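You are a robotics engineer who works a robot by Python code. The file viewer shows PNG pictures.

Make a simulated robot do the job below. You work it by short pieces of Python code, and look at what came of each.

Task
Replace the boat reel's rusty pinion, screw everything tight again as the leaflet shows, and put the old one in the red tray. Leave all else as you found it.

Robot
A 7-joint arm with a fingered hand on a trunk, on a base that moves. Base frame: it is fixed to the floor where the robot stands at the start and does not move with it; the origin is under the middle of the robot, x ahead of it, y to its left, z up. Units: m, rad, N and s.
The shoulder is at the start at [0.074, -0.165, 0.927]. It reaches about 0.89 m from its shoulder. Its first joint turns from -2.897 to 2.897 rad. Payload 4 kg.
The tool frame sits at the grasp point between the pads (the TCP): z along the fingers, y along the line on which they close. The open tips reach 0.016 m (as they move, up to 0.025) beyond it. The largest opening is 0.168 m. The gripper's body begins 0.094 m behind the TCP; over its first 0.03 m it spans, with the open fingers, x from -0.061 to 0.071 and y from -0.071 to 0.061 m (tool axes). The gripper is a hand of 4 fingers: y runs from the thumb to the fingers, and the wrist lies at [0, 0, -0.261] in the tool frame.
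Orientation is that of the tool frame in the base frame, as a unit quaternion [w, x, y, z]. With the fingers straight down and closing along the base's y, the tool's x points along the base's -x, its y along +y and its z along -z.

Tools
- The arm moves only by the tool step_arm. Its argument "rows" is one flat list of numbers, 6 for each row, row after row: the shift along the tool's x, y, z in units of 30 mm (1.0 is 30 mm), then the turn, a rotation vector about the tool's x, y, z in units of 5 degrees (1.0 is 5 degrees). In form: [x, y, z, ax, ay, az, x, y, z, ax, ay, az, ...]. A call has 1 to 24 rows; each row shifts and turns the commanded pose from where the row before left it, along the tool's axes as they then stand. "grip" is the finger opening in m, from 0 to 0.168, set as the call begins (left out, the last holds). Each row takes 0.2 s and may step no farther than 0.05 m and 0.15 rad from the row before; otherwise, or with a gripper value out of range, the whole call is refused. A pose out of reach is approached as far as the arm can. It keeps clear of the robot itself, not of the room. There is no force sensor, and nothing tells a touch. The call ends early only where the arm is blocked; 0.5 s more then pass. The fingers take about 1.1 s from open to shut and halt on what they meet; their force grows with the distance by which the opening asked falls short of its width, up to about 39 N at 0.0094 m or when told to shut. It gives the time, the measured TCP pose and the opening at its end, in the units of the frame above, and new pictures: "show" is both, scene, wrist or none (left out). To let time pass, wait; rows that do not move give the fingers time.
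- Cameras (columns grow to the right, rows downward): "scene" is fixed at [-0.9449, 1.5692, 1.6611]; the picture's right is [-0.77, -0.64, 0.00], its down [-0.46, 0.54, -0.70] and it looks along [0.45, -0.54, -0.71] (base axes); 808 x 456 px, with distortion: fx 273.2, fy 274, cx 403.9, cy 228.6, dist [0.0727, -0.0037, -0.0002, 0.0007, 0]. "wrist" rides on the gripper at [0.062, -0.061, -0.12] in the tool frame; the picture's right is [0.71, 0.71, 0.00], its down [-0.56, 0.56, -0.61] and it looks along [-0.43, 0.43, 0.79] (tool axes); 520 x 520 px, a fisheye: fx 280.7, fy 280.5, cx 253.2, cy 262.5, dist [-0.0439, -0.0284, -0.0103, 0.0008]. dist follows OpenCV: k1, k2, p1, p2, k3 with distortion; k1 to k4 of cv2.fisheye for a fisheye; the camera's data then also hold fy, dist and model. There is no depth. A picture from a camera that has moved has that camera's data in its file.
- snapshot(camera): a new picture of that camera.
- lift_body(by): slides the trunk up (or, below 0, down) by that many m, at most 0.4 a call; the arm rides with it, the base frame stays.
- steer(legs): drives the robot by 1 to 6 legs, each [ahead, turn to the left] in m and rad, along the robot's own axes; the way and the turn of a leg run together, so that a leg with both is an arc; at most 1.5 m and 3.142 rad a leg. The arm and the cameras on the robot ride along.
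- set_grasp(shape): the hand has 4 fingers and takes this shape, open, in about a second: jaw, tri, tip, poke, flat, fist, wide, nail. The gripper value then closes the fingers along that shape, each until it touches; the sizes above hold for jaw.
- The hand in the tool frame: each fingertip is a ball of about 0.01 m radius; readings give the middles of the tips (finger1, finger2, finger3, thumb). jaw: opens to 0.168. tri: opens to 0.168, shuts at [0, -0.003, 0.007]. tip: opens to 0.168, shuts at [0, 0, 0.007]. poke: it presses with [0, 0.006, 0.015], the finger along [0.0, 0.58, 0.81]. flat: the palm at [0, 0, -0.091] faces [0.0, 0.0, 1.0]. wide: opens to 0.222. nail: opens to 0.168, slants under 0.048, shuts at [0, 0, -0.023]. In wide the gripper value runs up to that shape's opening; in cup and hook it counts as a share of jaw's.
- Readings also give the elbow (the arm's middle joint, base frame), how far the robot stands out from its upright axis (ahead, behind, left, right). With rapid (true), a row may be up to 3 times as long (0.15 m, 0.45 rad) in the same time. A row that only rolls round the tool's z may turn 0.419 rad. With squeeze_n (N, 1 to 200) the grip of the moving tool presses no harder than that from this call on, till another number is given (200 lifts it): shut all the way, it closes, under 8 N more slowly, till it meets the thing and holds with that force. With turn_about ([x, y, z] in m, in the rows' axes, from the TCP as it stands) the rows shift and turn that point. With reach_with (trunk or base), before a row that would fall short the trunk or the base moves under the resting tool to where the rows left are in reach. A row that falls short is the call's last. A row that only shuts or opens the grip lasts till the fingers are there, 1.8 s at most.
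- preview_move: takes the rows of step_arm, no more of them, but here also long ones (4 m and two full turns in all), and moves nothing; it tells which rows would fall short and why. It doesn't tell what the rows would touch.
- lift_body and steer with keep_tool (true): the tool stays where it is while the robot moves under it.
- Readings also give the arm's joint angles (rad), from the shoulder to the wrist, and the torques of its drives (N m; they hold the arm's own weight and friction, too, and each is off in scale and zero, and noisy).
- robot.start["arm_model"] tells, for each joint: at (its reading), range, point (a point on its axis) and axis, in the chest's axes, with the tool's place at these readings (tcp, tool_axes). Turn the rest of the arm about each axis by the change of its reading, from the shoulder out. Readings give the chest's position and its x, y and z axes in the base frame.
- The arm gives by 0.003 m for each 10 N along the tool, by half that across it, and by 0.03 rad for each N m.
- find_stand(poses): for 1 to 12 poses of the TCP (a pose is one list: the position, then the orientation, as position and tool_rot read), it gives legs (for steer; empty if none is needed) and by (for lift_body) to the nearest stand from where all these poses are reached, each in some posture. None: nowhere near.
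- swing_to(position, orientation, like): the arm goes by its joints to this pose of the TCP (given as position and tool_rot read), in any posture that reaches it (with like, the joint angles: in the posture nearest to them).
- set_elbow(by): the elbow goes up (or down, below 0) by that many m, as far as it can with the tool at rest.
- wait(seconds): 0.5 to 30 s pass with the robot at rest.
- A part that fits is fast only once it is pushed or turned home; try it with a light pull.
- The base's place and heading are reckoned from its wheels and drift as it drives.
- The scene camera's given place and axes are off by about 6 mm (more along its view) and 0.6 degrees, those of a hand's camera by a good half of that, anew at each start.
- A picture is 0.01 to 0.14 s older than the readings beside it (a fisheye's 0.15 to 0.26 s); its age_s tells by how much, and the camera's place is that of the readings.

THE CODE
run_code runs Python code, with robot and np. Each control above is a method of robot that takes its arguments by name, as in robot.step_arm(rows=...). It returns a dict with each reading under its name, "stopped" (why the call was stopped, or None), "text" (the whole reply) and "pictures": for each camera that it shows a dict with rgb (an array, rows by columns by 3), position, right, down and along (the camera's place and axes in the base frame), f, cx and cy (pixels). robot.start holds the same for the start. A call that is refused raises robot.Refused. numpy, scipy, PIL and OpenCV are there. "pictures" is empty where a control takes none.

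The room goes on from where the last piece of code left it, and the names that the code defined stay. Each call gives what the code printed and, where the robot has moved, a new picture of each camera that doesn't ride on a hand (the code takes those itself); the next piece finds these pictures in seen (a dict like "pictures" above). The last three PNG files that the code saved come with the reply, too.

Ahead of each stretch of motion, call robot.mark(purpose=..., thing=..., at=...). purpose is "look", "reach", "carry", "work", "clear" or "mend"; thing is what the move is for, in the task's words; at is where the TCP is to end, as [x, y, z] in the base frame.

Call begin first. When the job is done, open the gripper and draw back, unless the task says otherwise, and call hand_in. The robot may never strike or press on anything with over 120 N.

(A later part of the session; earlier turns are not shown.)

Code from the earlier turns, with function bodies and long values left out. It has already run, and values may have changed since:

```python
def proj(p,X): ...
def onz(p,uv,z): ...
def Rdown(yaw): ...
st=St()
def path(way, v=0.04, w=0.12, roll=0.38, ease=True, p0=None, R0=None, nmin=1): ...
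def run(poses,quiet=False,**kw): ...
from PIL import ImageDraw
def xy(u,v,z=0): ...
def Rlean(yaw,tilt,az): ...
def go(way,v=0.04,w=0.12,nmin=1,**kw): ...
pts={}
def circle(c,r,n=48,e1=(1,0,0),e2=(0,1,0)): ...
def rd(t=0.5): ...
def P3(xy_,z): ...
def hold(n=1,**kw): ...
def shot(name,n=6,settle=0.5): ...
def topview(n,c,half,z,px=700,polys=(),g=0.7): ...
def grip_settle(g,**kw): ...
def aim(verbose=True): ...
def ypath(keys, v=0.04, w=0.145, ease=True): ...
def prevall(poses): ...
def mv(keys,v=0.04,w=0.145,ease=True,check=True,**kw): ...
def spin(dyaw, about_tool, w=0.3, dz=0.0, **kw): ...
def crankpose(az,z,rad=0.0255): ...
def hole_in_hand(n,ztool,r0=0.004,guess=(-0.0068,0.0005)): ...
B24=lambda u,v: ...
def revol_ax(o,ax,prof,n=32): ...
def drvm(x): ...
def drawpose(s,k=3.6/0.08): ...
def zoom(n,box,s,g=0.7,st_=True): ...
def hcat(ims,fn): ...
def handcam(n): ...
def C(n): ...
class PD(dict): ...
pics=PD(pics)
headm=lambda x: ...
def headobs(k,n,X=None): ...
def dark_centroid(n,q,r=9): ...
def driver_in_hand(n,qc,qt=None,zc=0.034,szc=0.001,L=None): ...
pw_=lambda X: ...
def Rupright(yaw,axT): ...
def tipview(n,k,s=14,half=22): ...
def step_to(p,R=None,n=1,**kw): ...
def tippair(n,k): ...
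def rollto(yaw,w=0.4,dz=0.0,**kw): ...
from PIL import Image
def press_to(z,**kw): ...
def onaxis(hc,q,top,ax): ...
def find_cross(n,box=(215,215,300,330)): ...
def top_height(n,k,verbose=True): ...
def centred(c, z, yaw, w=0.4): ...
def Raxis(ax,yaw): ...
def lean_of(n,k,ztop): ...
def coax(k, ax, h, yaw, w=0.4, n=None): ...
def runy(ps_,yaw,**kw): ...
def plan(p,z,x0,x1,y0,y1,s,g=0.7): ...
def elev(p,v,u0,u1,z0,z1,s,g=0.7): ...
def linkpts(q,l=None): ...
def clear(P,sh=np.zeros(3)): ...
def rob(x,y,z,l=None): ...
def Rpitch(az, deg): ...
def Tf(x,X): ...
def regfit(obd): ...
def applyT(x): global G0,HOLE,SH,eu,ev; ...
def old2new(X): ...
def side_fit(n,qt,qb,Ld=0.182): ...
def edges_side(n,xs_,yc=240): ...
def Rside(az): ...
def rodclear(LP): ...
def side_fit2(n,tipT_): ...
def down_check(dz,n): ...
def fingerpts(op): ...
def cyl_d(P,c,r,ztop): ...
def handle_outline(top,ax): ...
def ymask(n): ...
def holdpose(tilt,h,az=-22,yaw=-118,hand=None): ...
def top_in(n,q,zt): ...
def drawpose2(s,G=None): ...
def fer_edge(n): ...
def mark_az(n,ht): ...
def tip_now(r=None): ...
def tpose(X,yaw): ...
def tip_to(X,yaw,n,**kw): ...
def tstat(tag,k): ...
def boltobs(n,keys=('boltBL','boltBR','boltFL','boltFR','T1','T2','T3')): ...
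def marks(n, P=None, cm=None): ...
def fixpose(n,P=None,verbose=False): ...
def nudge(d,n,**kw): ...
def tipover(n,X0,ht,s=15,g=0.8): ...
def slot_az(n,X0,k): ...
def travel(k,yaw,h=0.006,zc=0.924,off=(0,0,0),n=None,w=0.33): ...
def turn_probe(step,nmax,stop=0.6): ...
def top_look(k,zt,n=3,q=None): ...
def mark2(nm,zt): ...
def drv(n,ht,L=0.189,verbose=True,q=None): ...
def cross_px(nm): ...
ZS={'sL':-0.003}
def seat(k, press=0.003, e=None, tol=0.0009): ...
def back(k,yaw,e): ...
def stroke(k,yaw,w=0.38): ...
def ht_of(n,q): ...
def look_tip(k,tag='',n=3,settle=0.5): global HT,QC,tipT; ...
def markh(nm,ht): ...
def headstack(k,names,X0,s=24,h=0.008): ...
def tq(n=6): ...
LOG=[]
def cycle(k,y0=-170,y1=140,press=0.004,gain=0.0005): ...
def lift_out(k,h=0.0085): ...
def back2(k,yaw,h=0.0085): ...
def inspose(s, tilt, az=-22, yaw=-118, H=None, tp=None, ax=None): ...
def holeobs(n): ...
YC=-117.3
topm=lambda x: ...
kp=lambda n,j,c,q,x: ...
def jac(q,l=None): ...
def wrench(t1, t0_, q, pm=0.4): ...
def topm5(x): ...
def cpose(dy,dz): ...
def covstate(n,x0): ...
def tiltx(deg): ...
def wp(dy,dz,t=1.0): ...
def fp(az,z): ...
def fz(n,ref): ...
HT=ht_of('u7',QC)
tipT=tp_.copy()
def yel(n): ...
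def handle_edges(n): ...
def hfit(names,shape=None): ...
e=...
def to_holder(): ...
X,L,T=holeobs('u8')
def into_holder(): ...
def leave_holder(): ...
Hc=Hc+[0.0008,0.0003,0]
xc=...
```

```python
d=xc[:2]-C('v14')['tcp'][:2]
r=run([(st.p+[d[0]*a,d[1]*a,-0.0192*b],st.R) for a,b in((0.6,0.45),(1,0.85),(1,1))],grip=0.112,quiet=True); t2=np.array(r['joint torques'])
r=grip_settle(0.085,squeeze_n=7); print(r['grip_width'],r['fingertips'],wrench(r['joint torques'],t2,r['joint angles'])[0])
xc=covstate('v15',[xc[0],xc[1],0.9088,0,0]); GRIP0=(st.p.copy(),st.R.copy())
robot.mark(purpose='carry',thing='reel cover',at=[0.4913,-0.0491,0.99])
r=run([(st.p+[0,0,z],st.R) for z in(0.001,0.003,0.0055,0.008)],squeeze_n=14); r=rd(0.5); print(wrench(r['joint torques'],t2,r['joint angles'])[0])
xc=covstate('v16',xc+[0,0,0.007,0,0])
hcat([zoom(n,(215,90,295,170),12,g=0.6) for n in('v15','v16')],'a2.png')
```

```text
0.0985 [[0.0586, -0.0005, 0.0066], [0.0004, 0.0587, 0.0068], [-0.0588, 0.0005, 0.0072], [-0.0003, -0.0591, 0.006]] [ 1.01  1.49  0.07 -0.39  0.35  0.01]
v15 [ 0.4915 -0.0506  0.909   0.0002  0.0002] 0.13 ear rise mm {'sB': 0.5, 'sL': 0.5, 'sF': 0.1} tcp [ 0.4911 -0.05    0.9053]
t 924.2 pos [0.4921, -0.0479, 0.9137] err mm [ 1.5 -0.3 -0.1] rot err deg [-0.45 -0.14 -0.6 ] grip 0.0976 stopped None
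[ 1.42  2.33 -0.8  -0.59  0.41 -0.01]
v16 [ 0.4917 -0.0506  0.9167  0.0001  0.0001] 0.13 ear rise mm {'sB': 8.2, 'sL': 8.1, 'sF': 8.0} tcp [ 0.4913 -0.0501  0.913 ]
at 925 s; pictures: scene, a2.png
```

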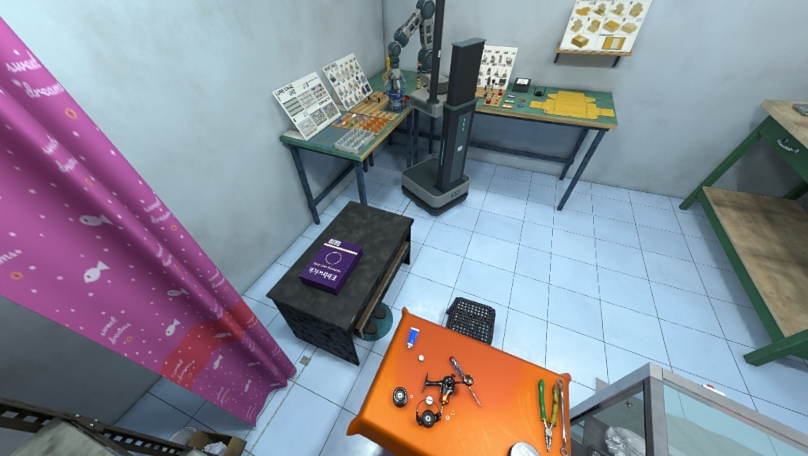

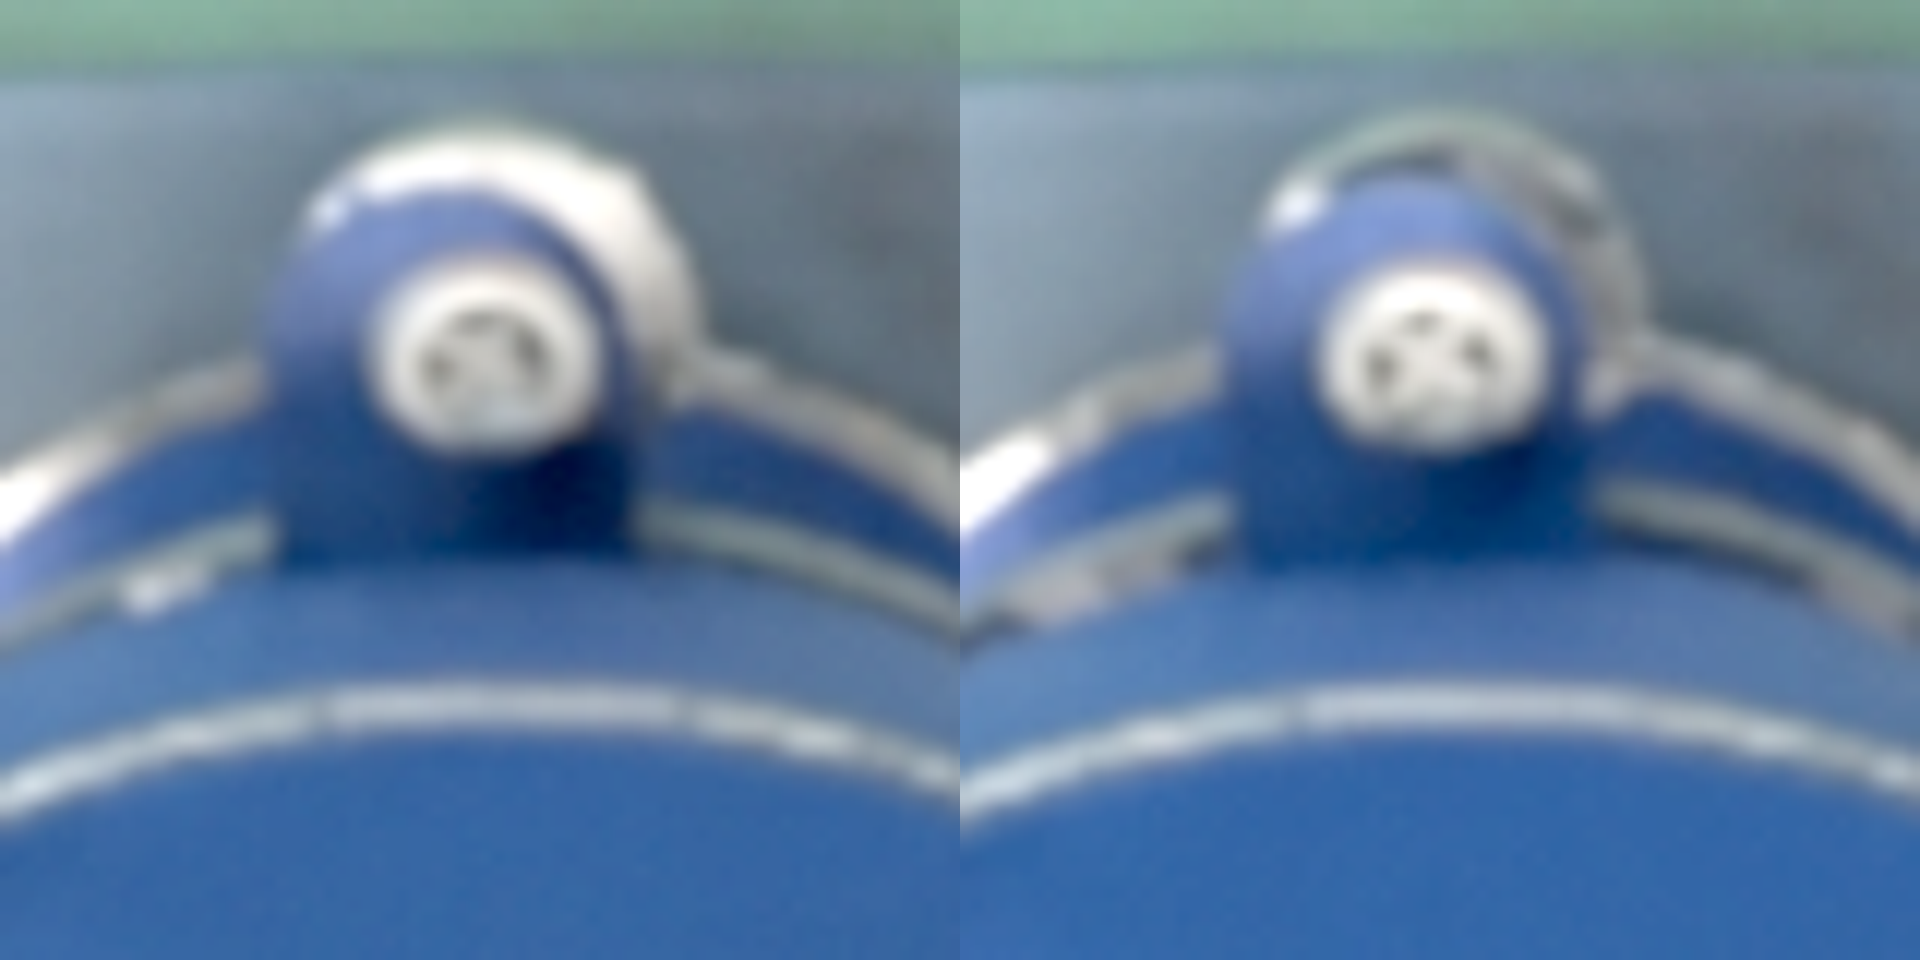

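```python
p_=st.p.copy(); zs=[0.003,0.008,0.014,0.021,0.030,0.042,0.055,0.066,0.073]
r=run([(p_+[0,0,z],st.R) for z in zs[:5]]); w_=wrench(r['joint torques'],t2,r['joint angles'])[0]; print(w_)
if abs(r['position'][2]-st.p[2])<0.0025:
    r=run([(p_+[0,0,z],st.R) for z in zs[5:]])
shot('v17',n=3); fixpose('v17',verbose=True)
Image.fromarray(pics['v17']['rgb'].astype(np.uint8)).resize((1300,1300),Image.LANCZOS).save('a1.png')
PARK=xy(0.665,-0.055); print(PARK)
topview('k103',xy(0.62,-0.10),0.2,0.809,px=1000,polys=[circle(P3(PARK,0.809),0.052,40),circle(P3(PARK,0.809),0.07,40)]).save('a2.png')
```

```text
t 926.3 pos [0.4906, -0.0485, 0.9442] err mm [-0.  -0.9  0.4] rot err deg [-0.45 -0.14 -0.6 ] grip 0.0976 stopped None
[ 2.87  5.26 -1.03 -1.28  0.84 -0.03]
t 927.5 pos [0.4903, -0.0479, 0.9877] err mm [-0.3 -0.3  0.9] rot err deg [-0.45 -0.14 -0.6 ] grip 0.0965 stopped None
v17 ['boltBL', 'boltFL', 'T1'] [ 1.19 -1.82  0.05 -0.01 -0.01 -0.03] cost 0.8
[0.6515 0.1441 0.    ]
at 928 s; pictures: scene, a1.png, a2.png
```

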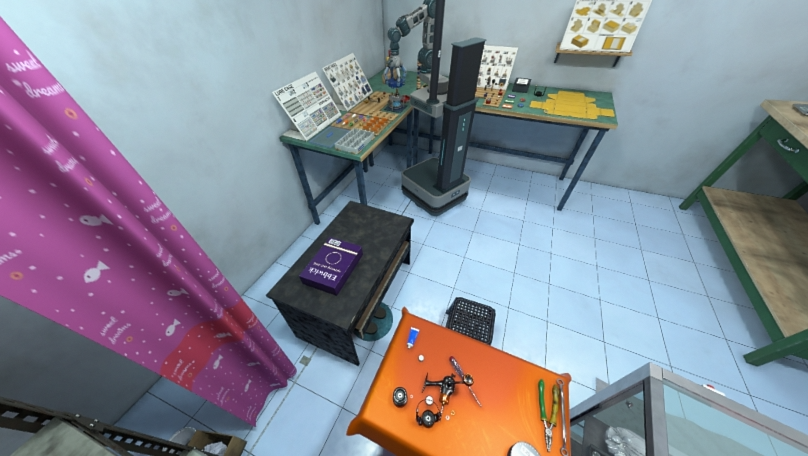

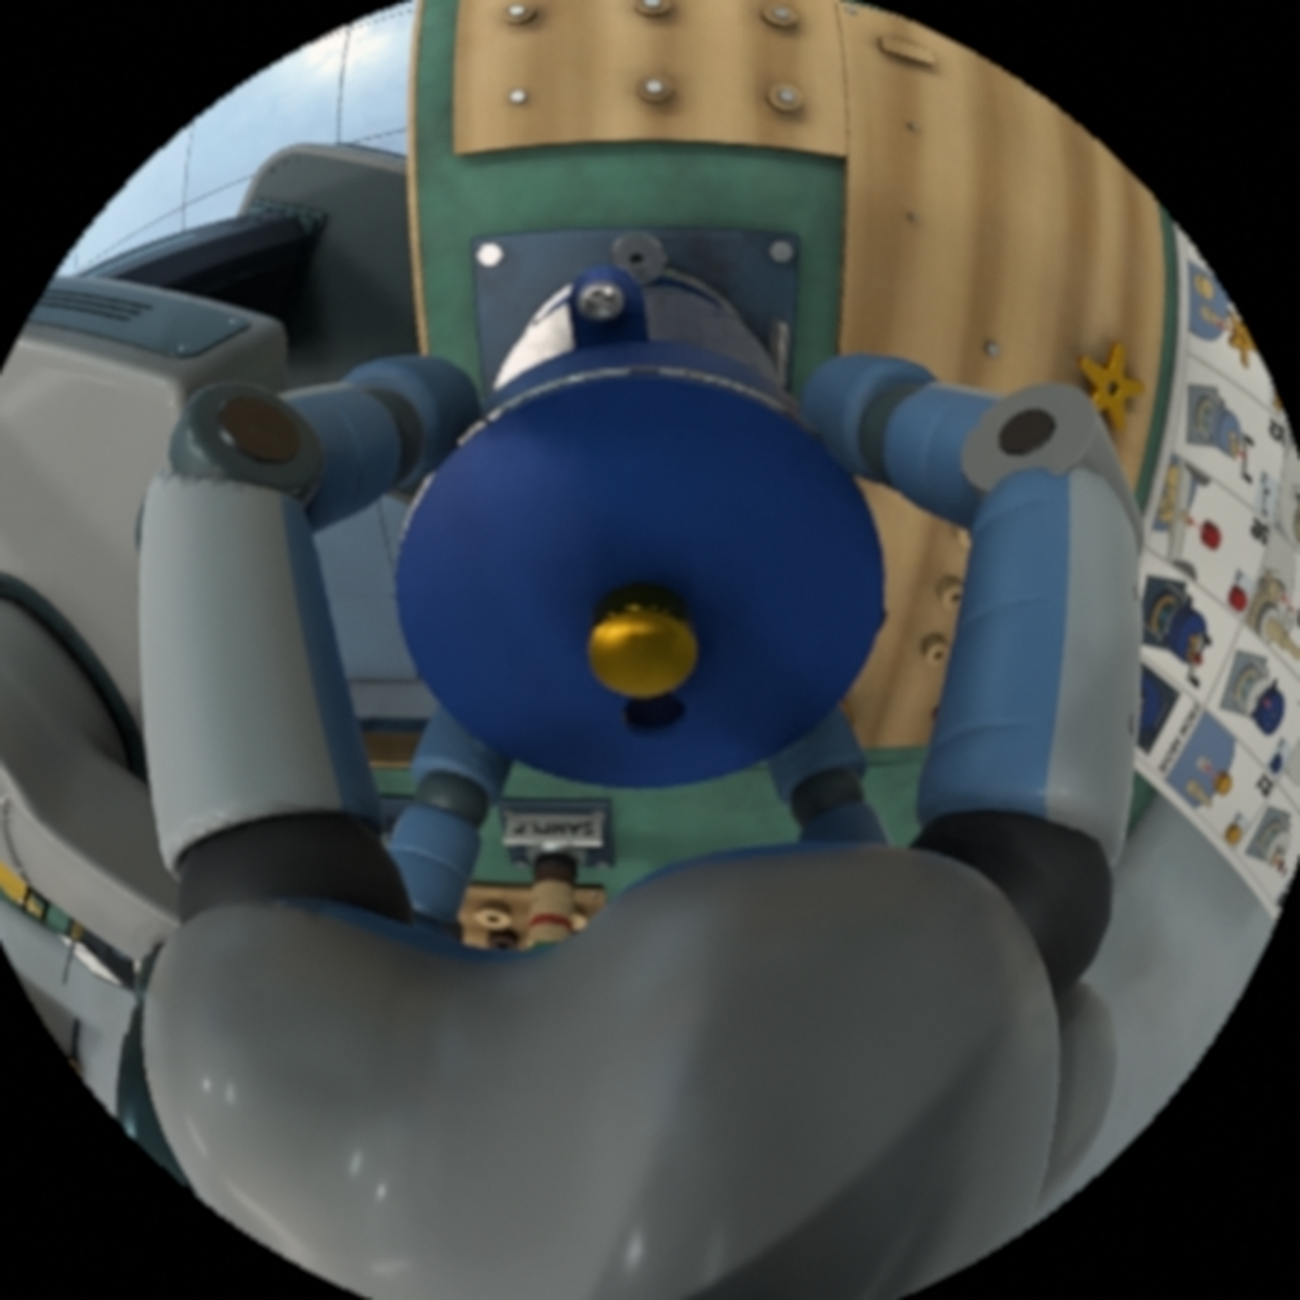

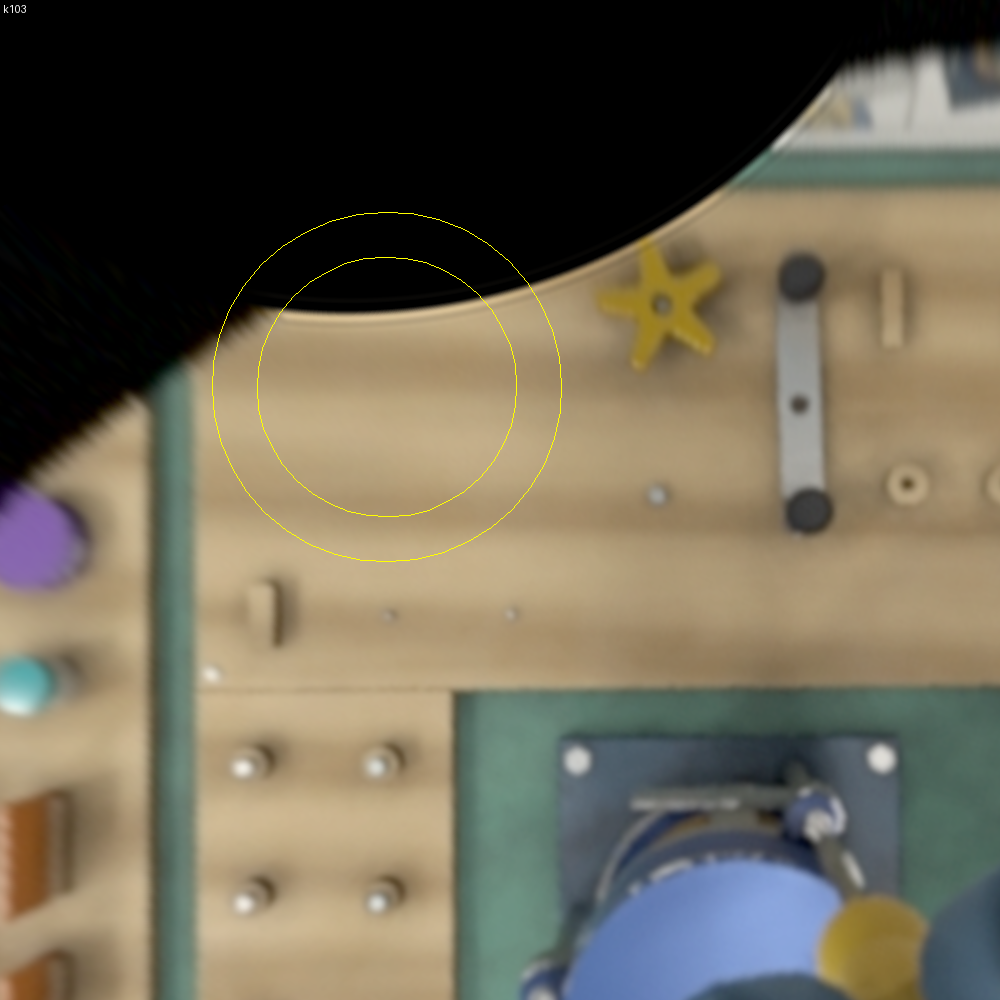

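```python
PARK=xy(0.662,-0.062)[:2]; YP=YC-8
robot.mark(purpose='carry',thing='reel cover',at=[float(PARK[0]),float(PARK[1]),0.835])
r=mv([((0.555,0.03,0.985),YC-4),(P3(PARK+[-0.012,-0.014],0.93),YP),(P3(PARK,0.885),YP),(P3(PARK,0.846),YP,0.02)],v=0.032)
t4=np.array(r['joint torques']); print(r['joint angles'],t4)
shot('v18',n=3); Image.fromarray(pics['v18']['rgb'].astype(np.uint8)).resize((1100,1100),Image.LANCZOS).save('a1.png')
```

```text
t 931.0 pos [0.6529, 0.1337, 0.8432] err mm [ 2.2 -2.8 -2.8] rot err deg [-0.36 -0.06 -0.44] grip 0.0965 stopped None
[-0.086, -1.049, 0.77, 1.517, 0.007, 0.859, 1.571] [  0.56  -0.46 -24.33  -5.23  -0.07  -0.1   -0.03]
at 931 s; pictures: scene, a1.png
```

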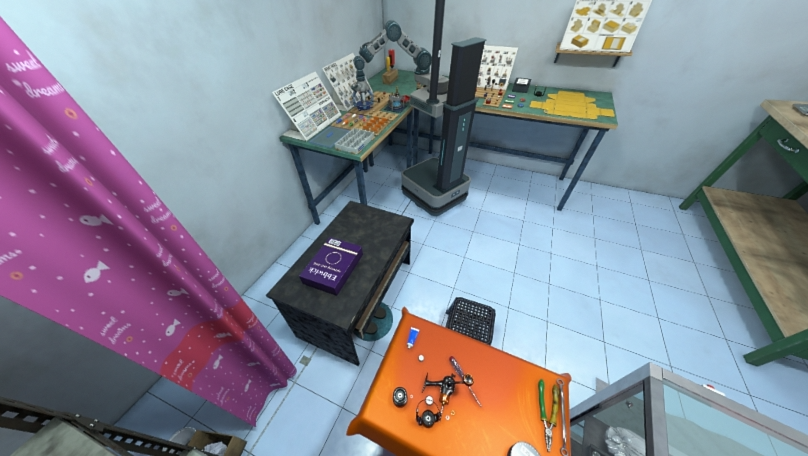

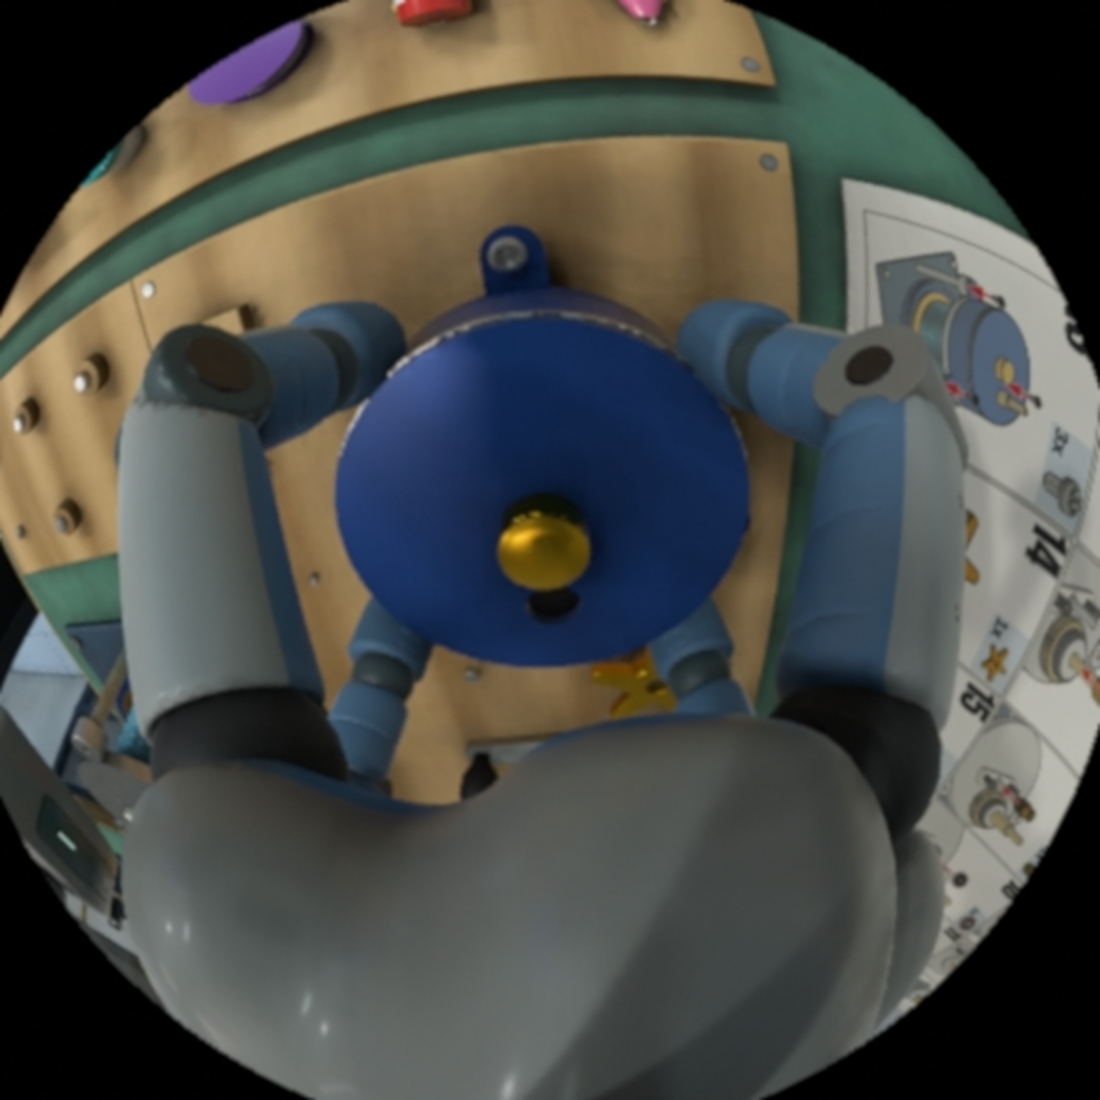

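```python
def lower_until(step,nmax,F=2.5,base=None,first=None):
    base=np.array(st.last['joint torques']) if base is None else base
    for i in range(nmax):
        dz=first if (first and i==0) else step; n=int(np.ceil(dz/0.0016))
        r=run([(st.p+[0,0,-dz*k/n],st.R) for k in range(1,n+1)],quiet=True); w_=wrench(r['joint torques'],base,r['joint angles'],pm=0.15)[0]
        print('  z cmd %.4f meas %.4f'%(st.p[2],r['position'][2]),w_)
        if w_[2]<-F: return True
    return False
ok=lower_until(0.002,5,base=t4,first=0.007)
shot('v19',n=3); hcat([zoom(n,(200,85,280,165),12,g=0.6) for n in('v18','v19')],'a2.png')
```

```text
z cmd 0.8390 meas 0.8368 [ 0.37  0.99 -0.52 -0.28  0.09 -0.03]
  z cmd 0.8370 meas 0.8355 [ 0.17  0.24 -1.07 -0.06  0.05 -0.02]
  z cmd 0.8350 meas 0.8354 [ 0.64  1.22 -3.82 -0.2   0.13 -0.05]
at 935 s; pictures: scene, a2.png
```

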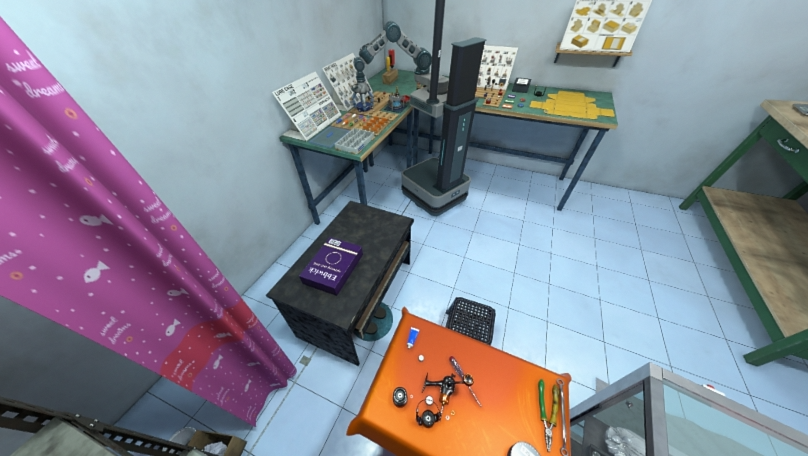

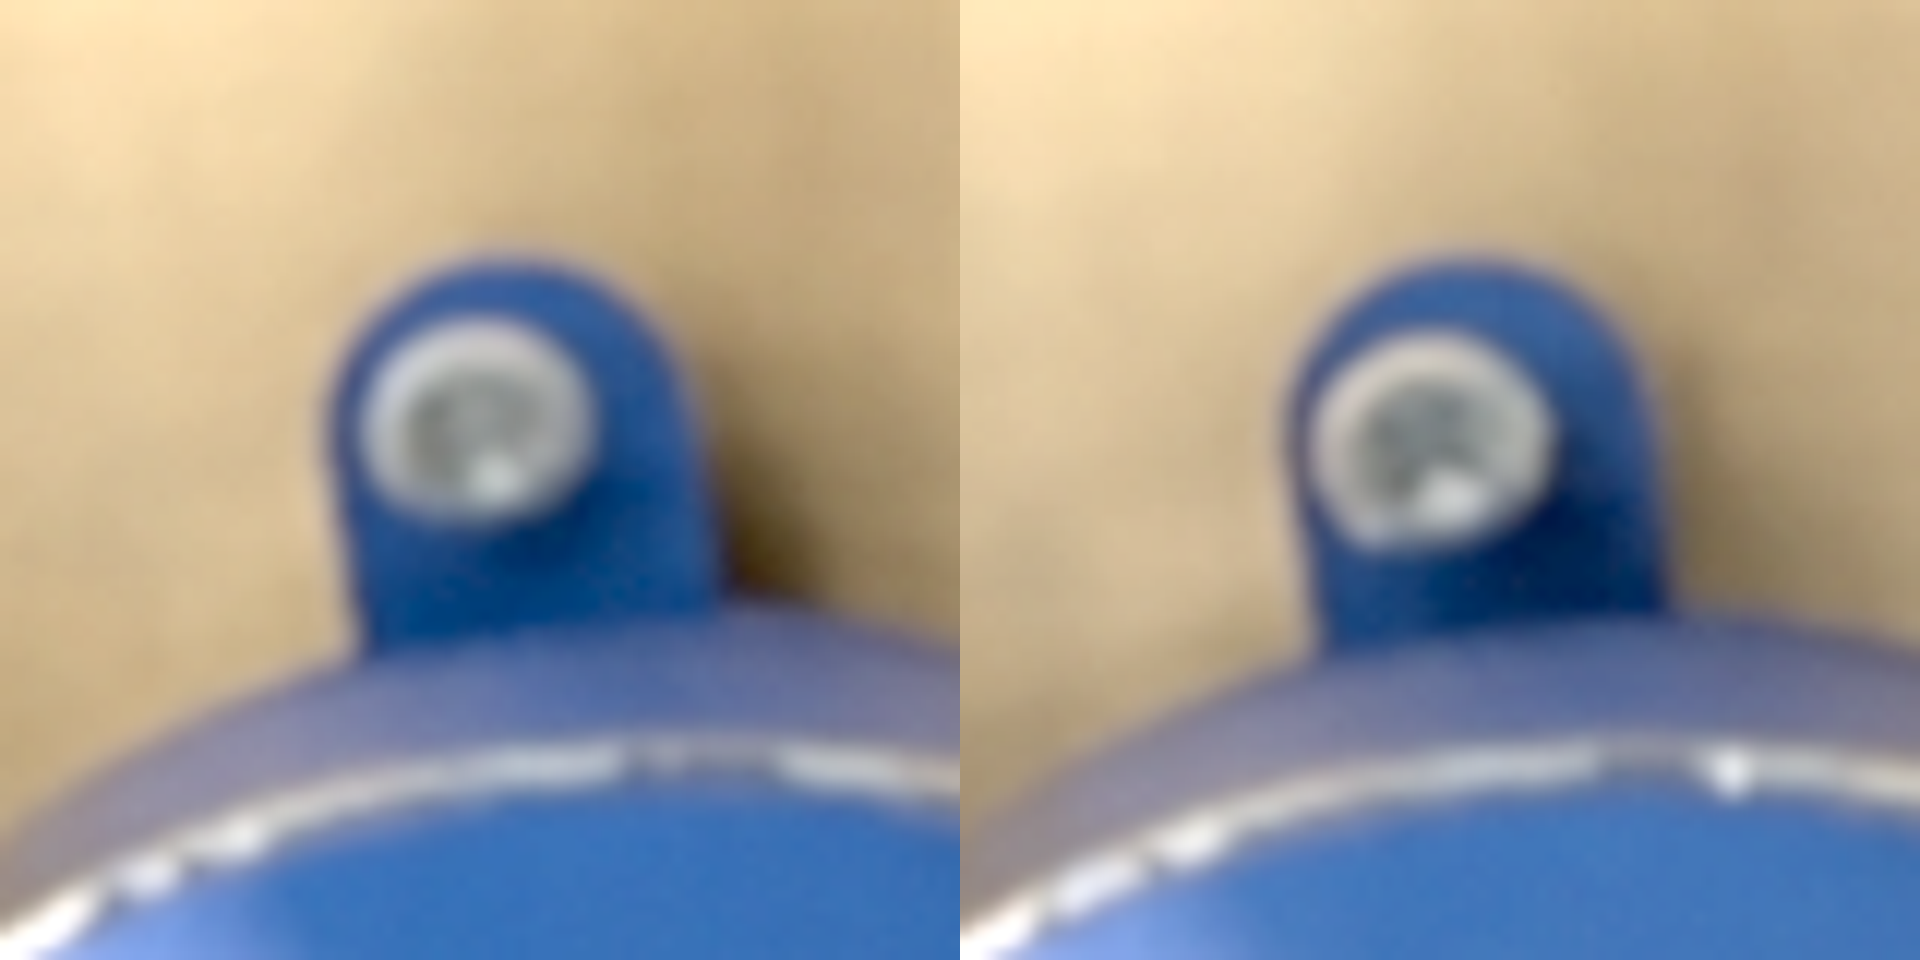

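```python
COVP=(st.p.copy(),st.yaw,np.array(st.last['position']))
robot.mark(purpose='clear',thing='reel cover',at=[float(PARK[0]),float(PARK[1]),0.93])
r=hold(1,grip=0.114,quiet=True)
r=mv([(st.p+[0,0,0.035],YP),((0.625,0.10,0.95),-105)],v=0.03)
shot('v20',n=3); fixpose('v20',verbose=True)
robot.mark(purpose='reach',thing='bearing',at=[0.4913,-0.0491,0.91])
r=robot.set_grasp(shape='tip'); st.last=r
YT=-72.8
r=mv([((0.53,0.0,0.985),YT-5),((0.4913,-0.048,0.975),YT)],v=0.04,grip=0.05); print(r['joint angles'],r['fingertips'])
shot('p1'); fixpose('p1',verbose=True)
Image.fromarray(pics['v20']['rgb'].astype(np.uint8)).resize((1300,1300),Image.LANCZOS).save('a1.png')
Image.fromarray(pics['p1']['rgb'].astype(np.uint8)[60:360,110:410]).resize((1500,1500),Image.LANCZOS).save('a2.png')
```

```text
t 938.1 pos [0.6255, 0.1014, 0.9487] err mm [ 0.5  1.4 -1.3] rot err deg [-0.32  0.04 -0.53] grip 0.1142 stopped None
v20 ['boltBR', 'boltFL', 'T1', 'T2', 'T3'] [ 0.88 -1.71  0.24 -0.03 -0.01  0.  ] cost 2.2
t 941.5 pos [0.4886, -0.0468, 0.9771] err mm [-2.7  1.2  2.1] rot err deg [-0.46 -0.23 -0.53] grip 0.0567 stopped None
[0.271, -1.592, -0.108, 2.265, 0.01, 0.988, 0.838] [[0.1238, 0.0004, -0.013], [-0.0002, 0.0393, 0.0074], [-0.1246, 0.0003, -0.0134], [0.0002, -0.0359, 0.0063]]
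p1 ['boltBL', 'boltFL', 'T1'] [ 0.91 -1.27 -0.07  0.01  0.01 -0.02] cost 0.7
at 942 s; pictures: scene, a1.png, a2.png
```

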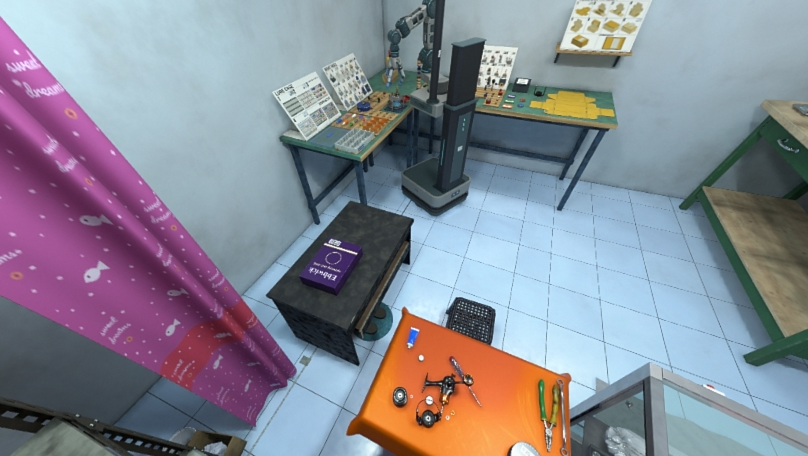

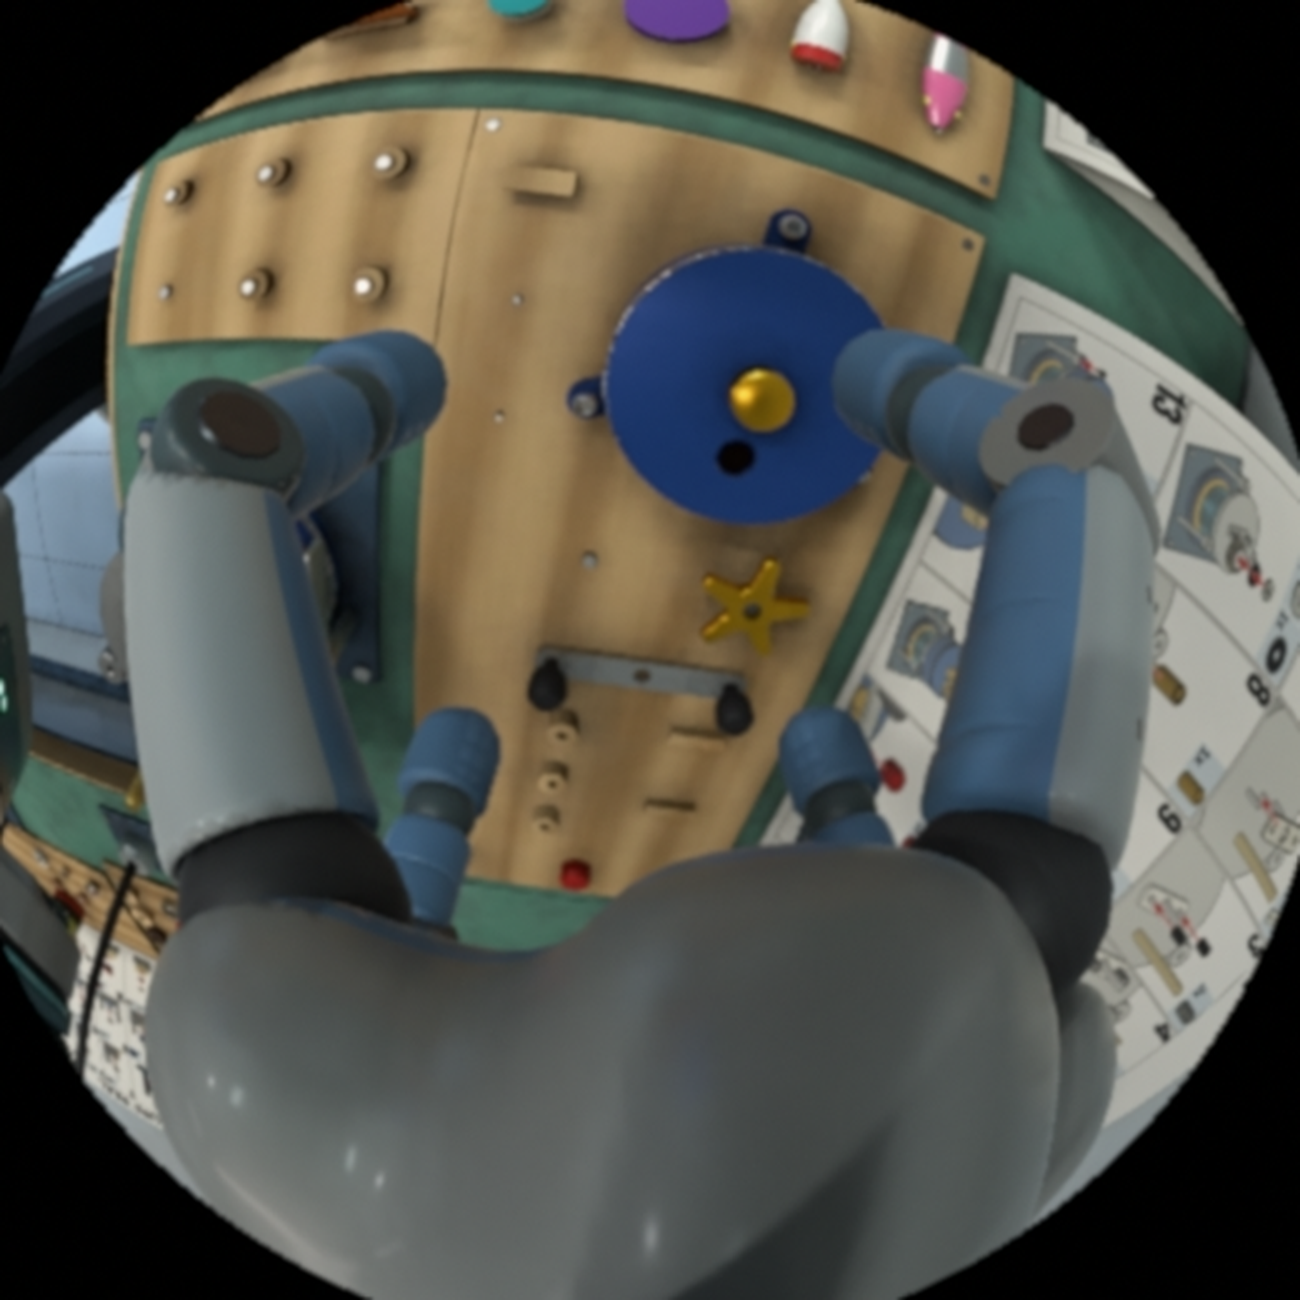

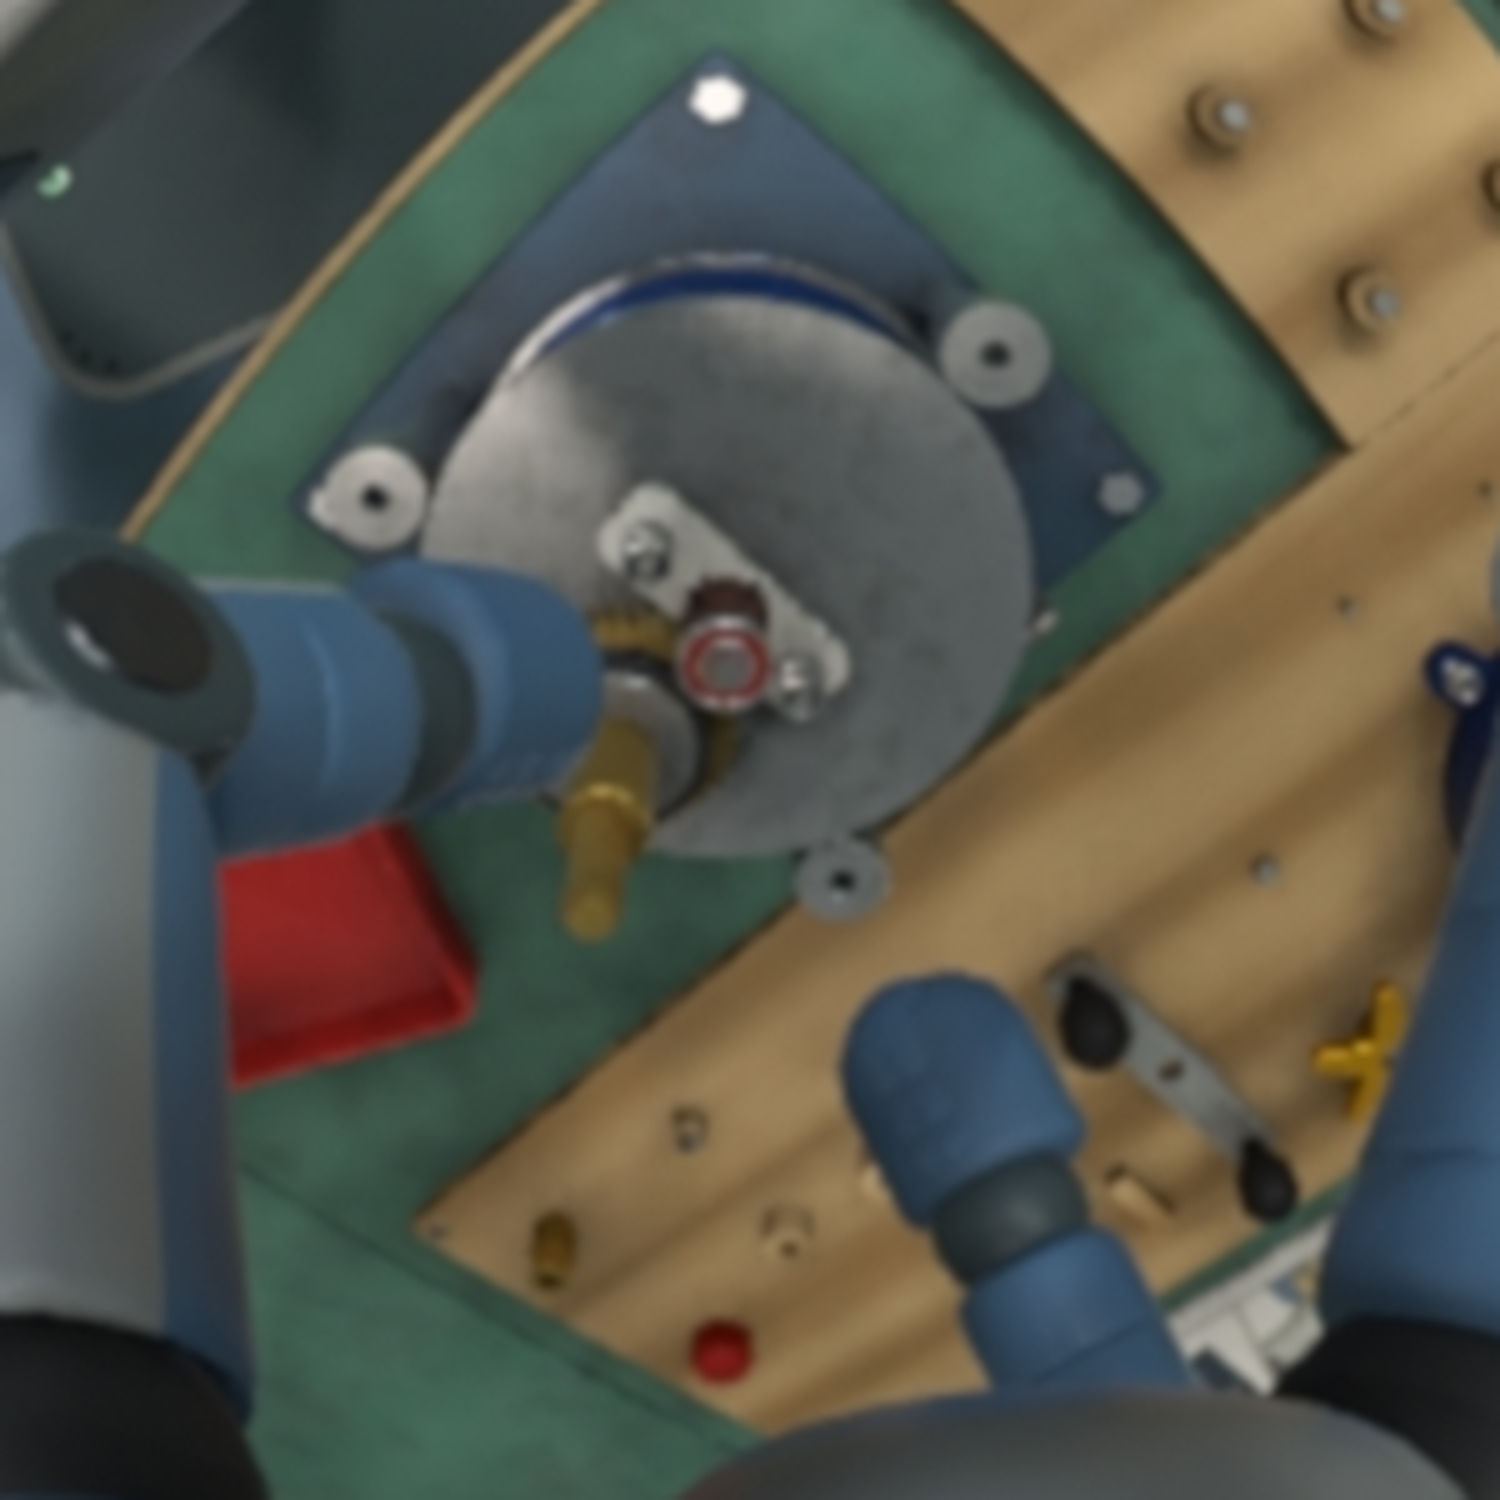

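```python
box=(215,145,295,255); s=16
im=zoom('p1',box,s,g=0.8); d=ImageDraw.Draw(im)
for x in range(220,295,10): d.line([((x+.5-box[0])*s,0),((x+.5-box[0])*s,12)],fill='cyan'); d.text(((x+.5-box[0])*s+2,12),str(x),fill='cyan')
for y in range(150,255,10): d.line([(0,(y+.5-box[1])*s),(12,(y+.5-box[1])*s)],fill='cyan'); d.text((14,(y+.5-box[1])*s-4),str(y),fill='cyan')
im.save('a1.png')
cm=C('p1'); holes={}
for k in('sB','sL','sF'):
    q=dark_centroid('p1',dark_centroid('p1',proj(cm,P3(pts[k][:2],0.880)),r=5),r=4); holes[k]=onz(cm,q,0.880); print(k,np.round(q,1),np.round(holes[k],4),np.round(pts[k],4))
hcat([zoom('v20',(325,170,365,210),16,g=0.7),zoom('v20',(215,140,255,180),16,g=0.7),zoom('v20',(296,70,336,110),16,g=0.7)],'a2.png')
```

```text
sB [278.  235.6] [ 0.5502 -0.0564  0.88  ] [ 0.5527 -0.0572  0.8862]
sL [308.8 130.6] [0.4721 0.0092 0.88  ] [0.4731 0.0094 0.8866]
sF [184.6 159.3] [ 0.4458 -0.0898  0.88  ] [ 0.4464 -0.091   0.8862]
at 942 s; pictures: a1.png, a2.png
```

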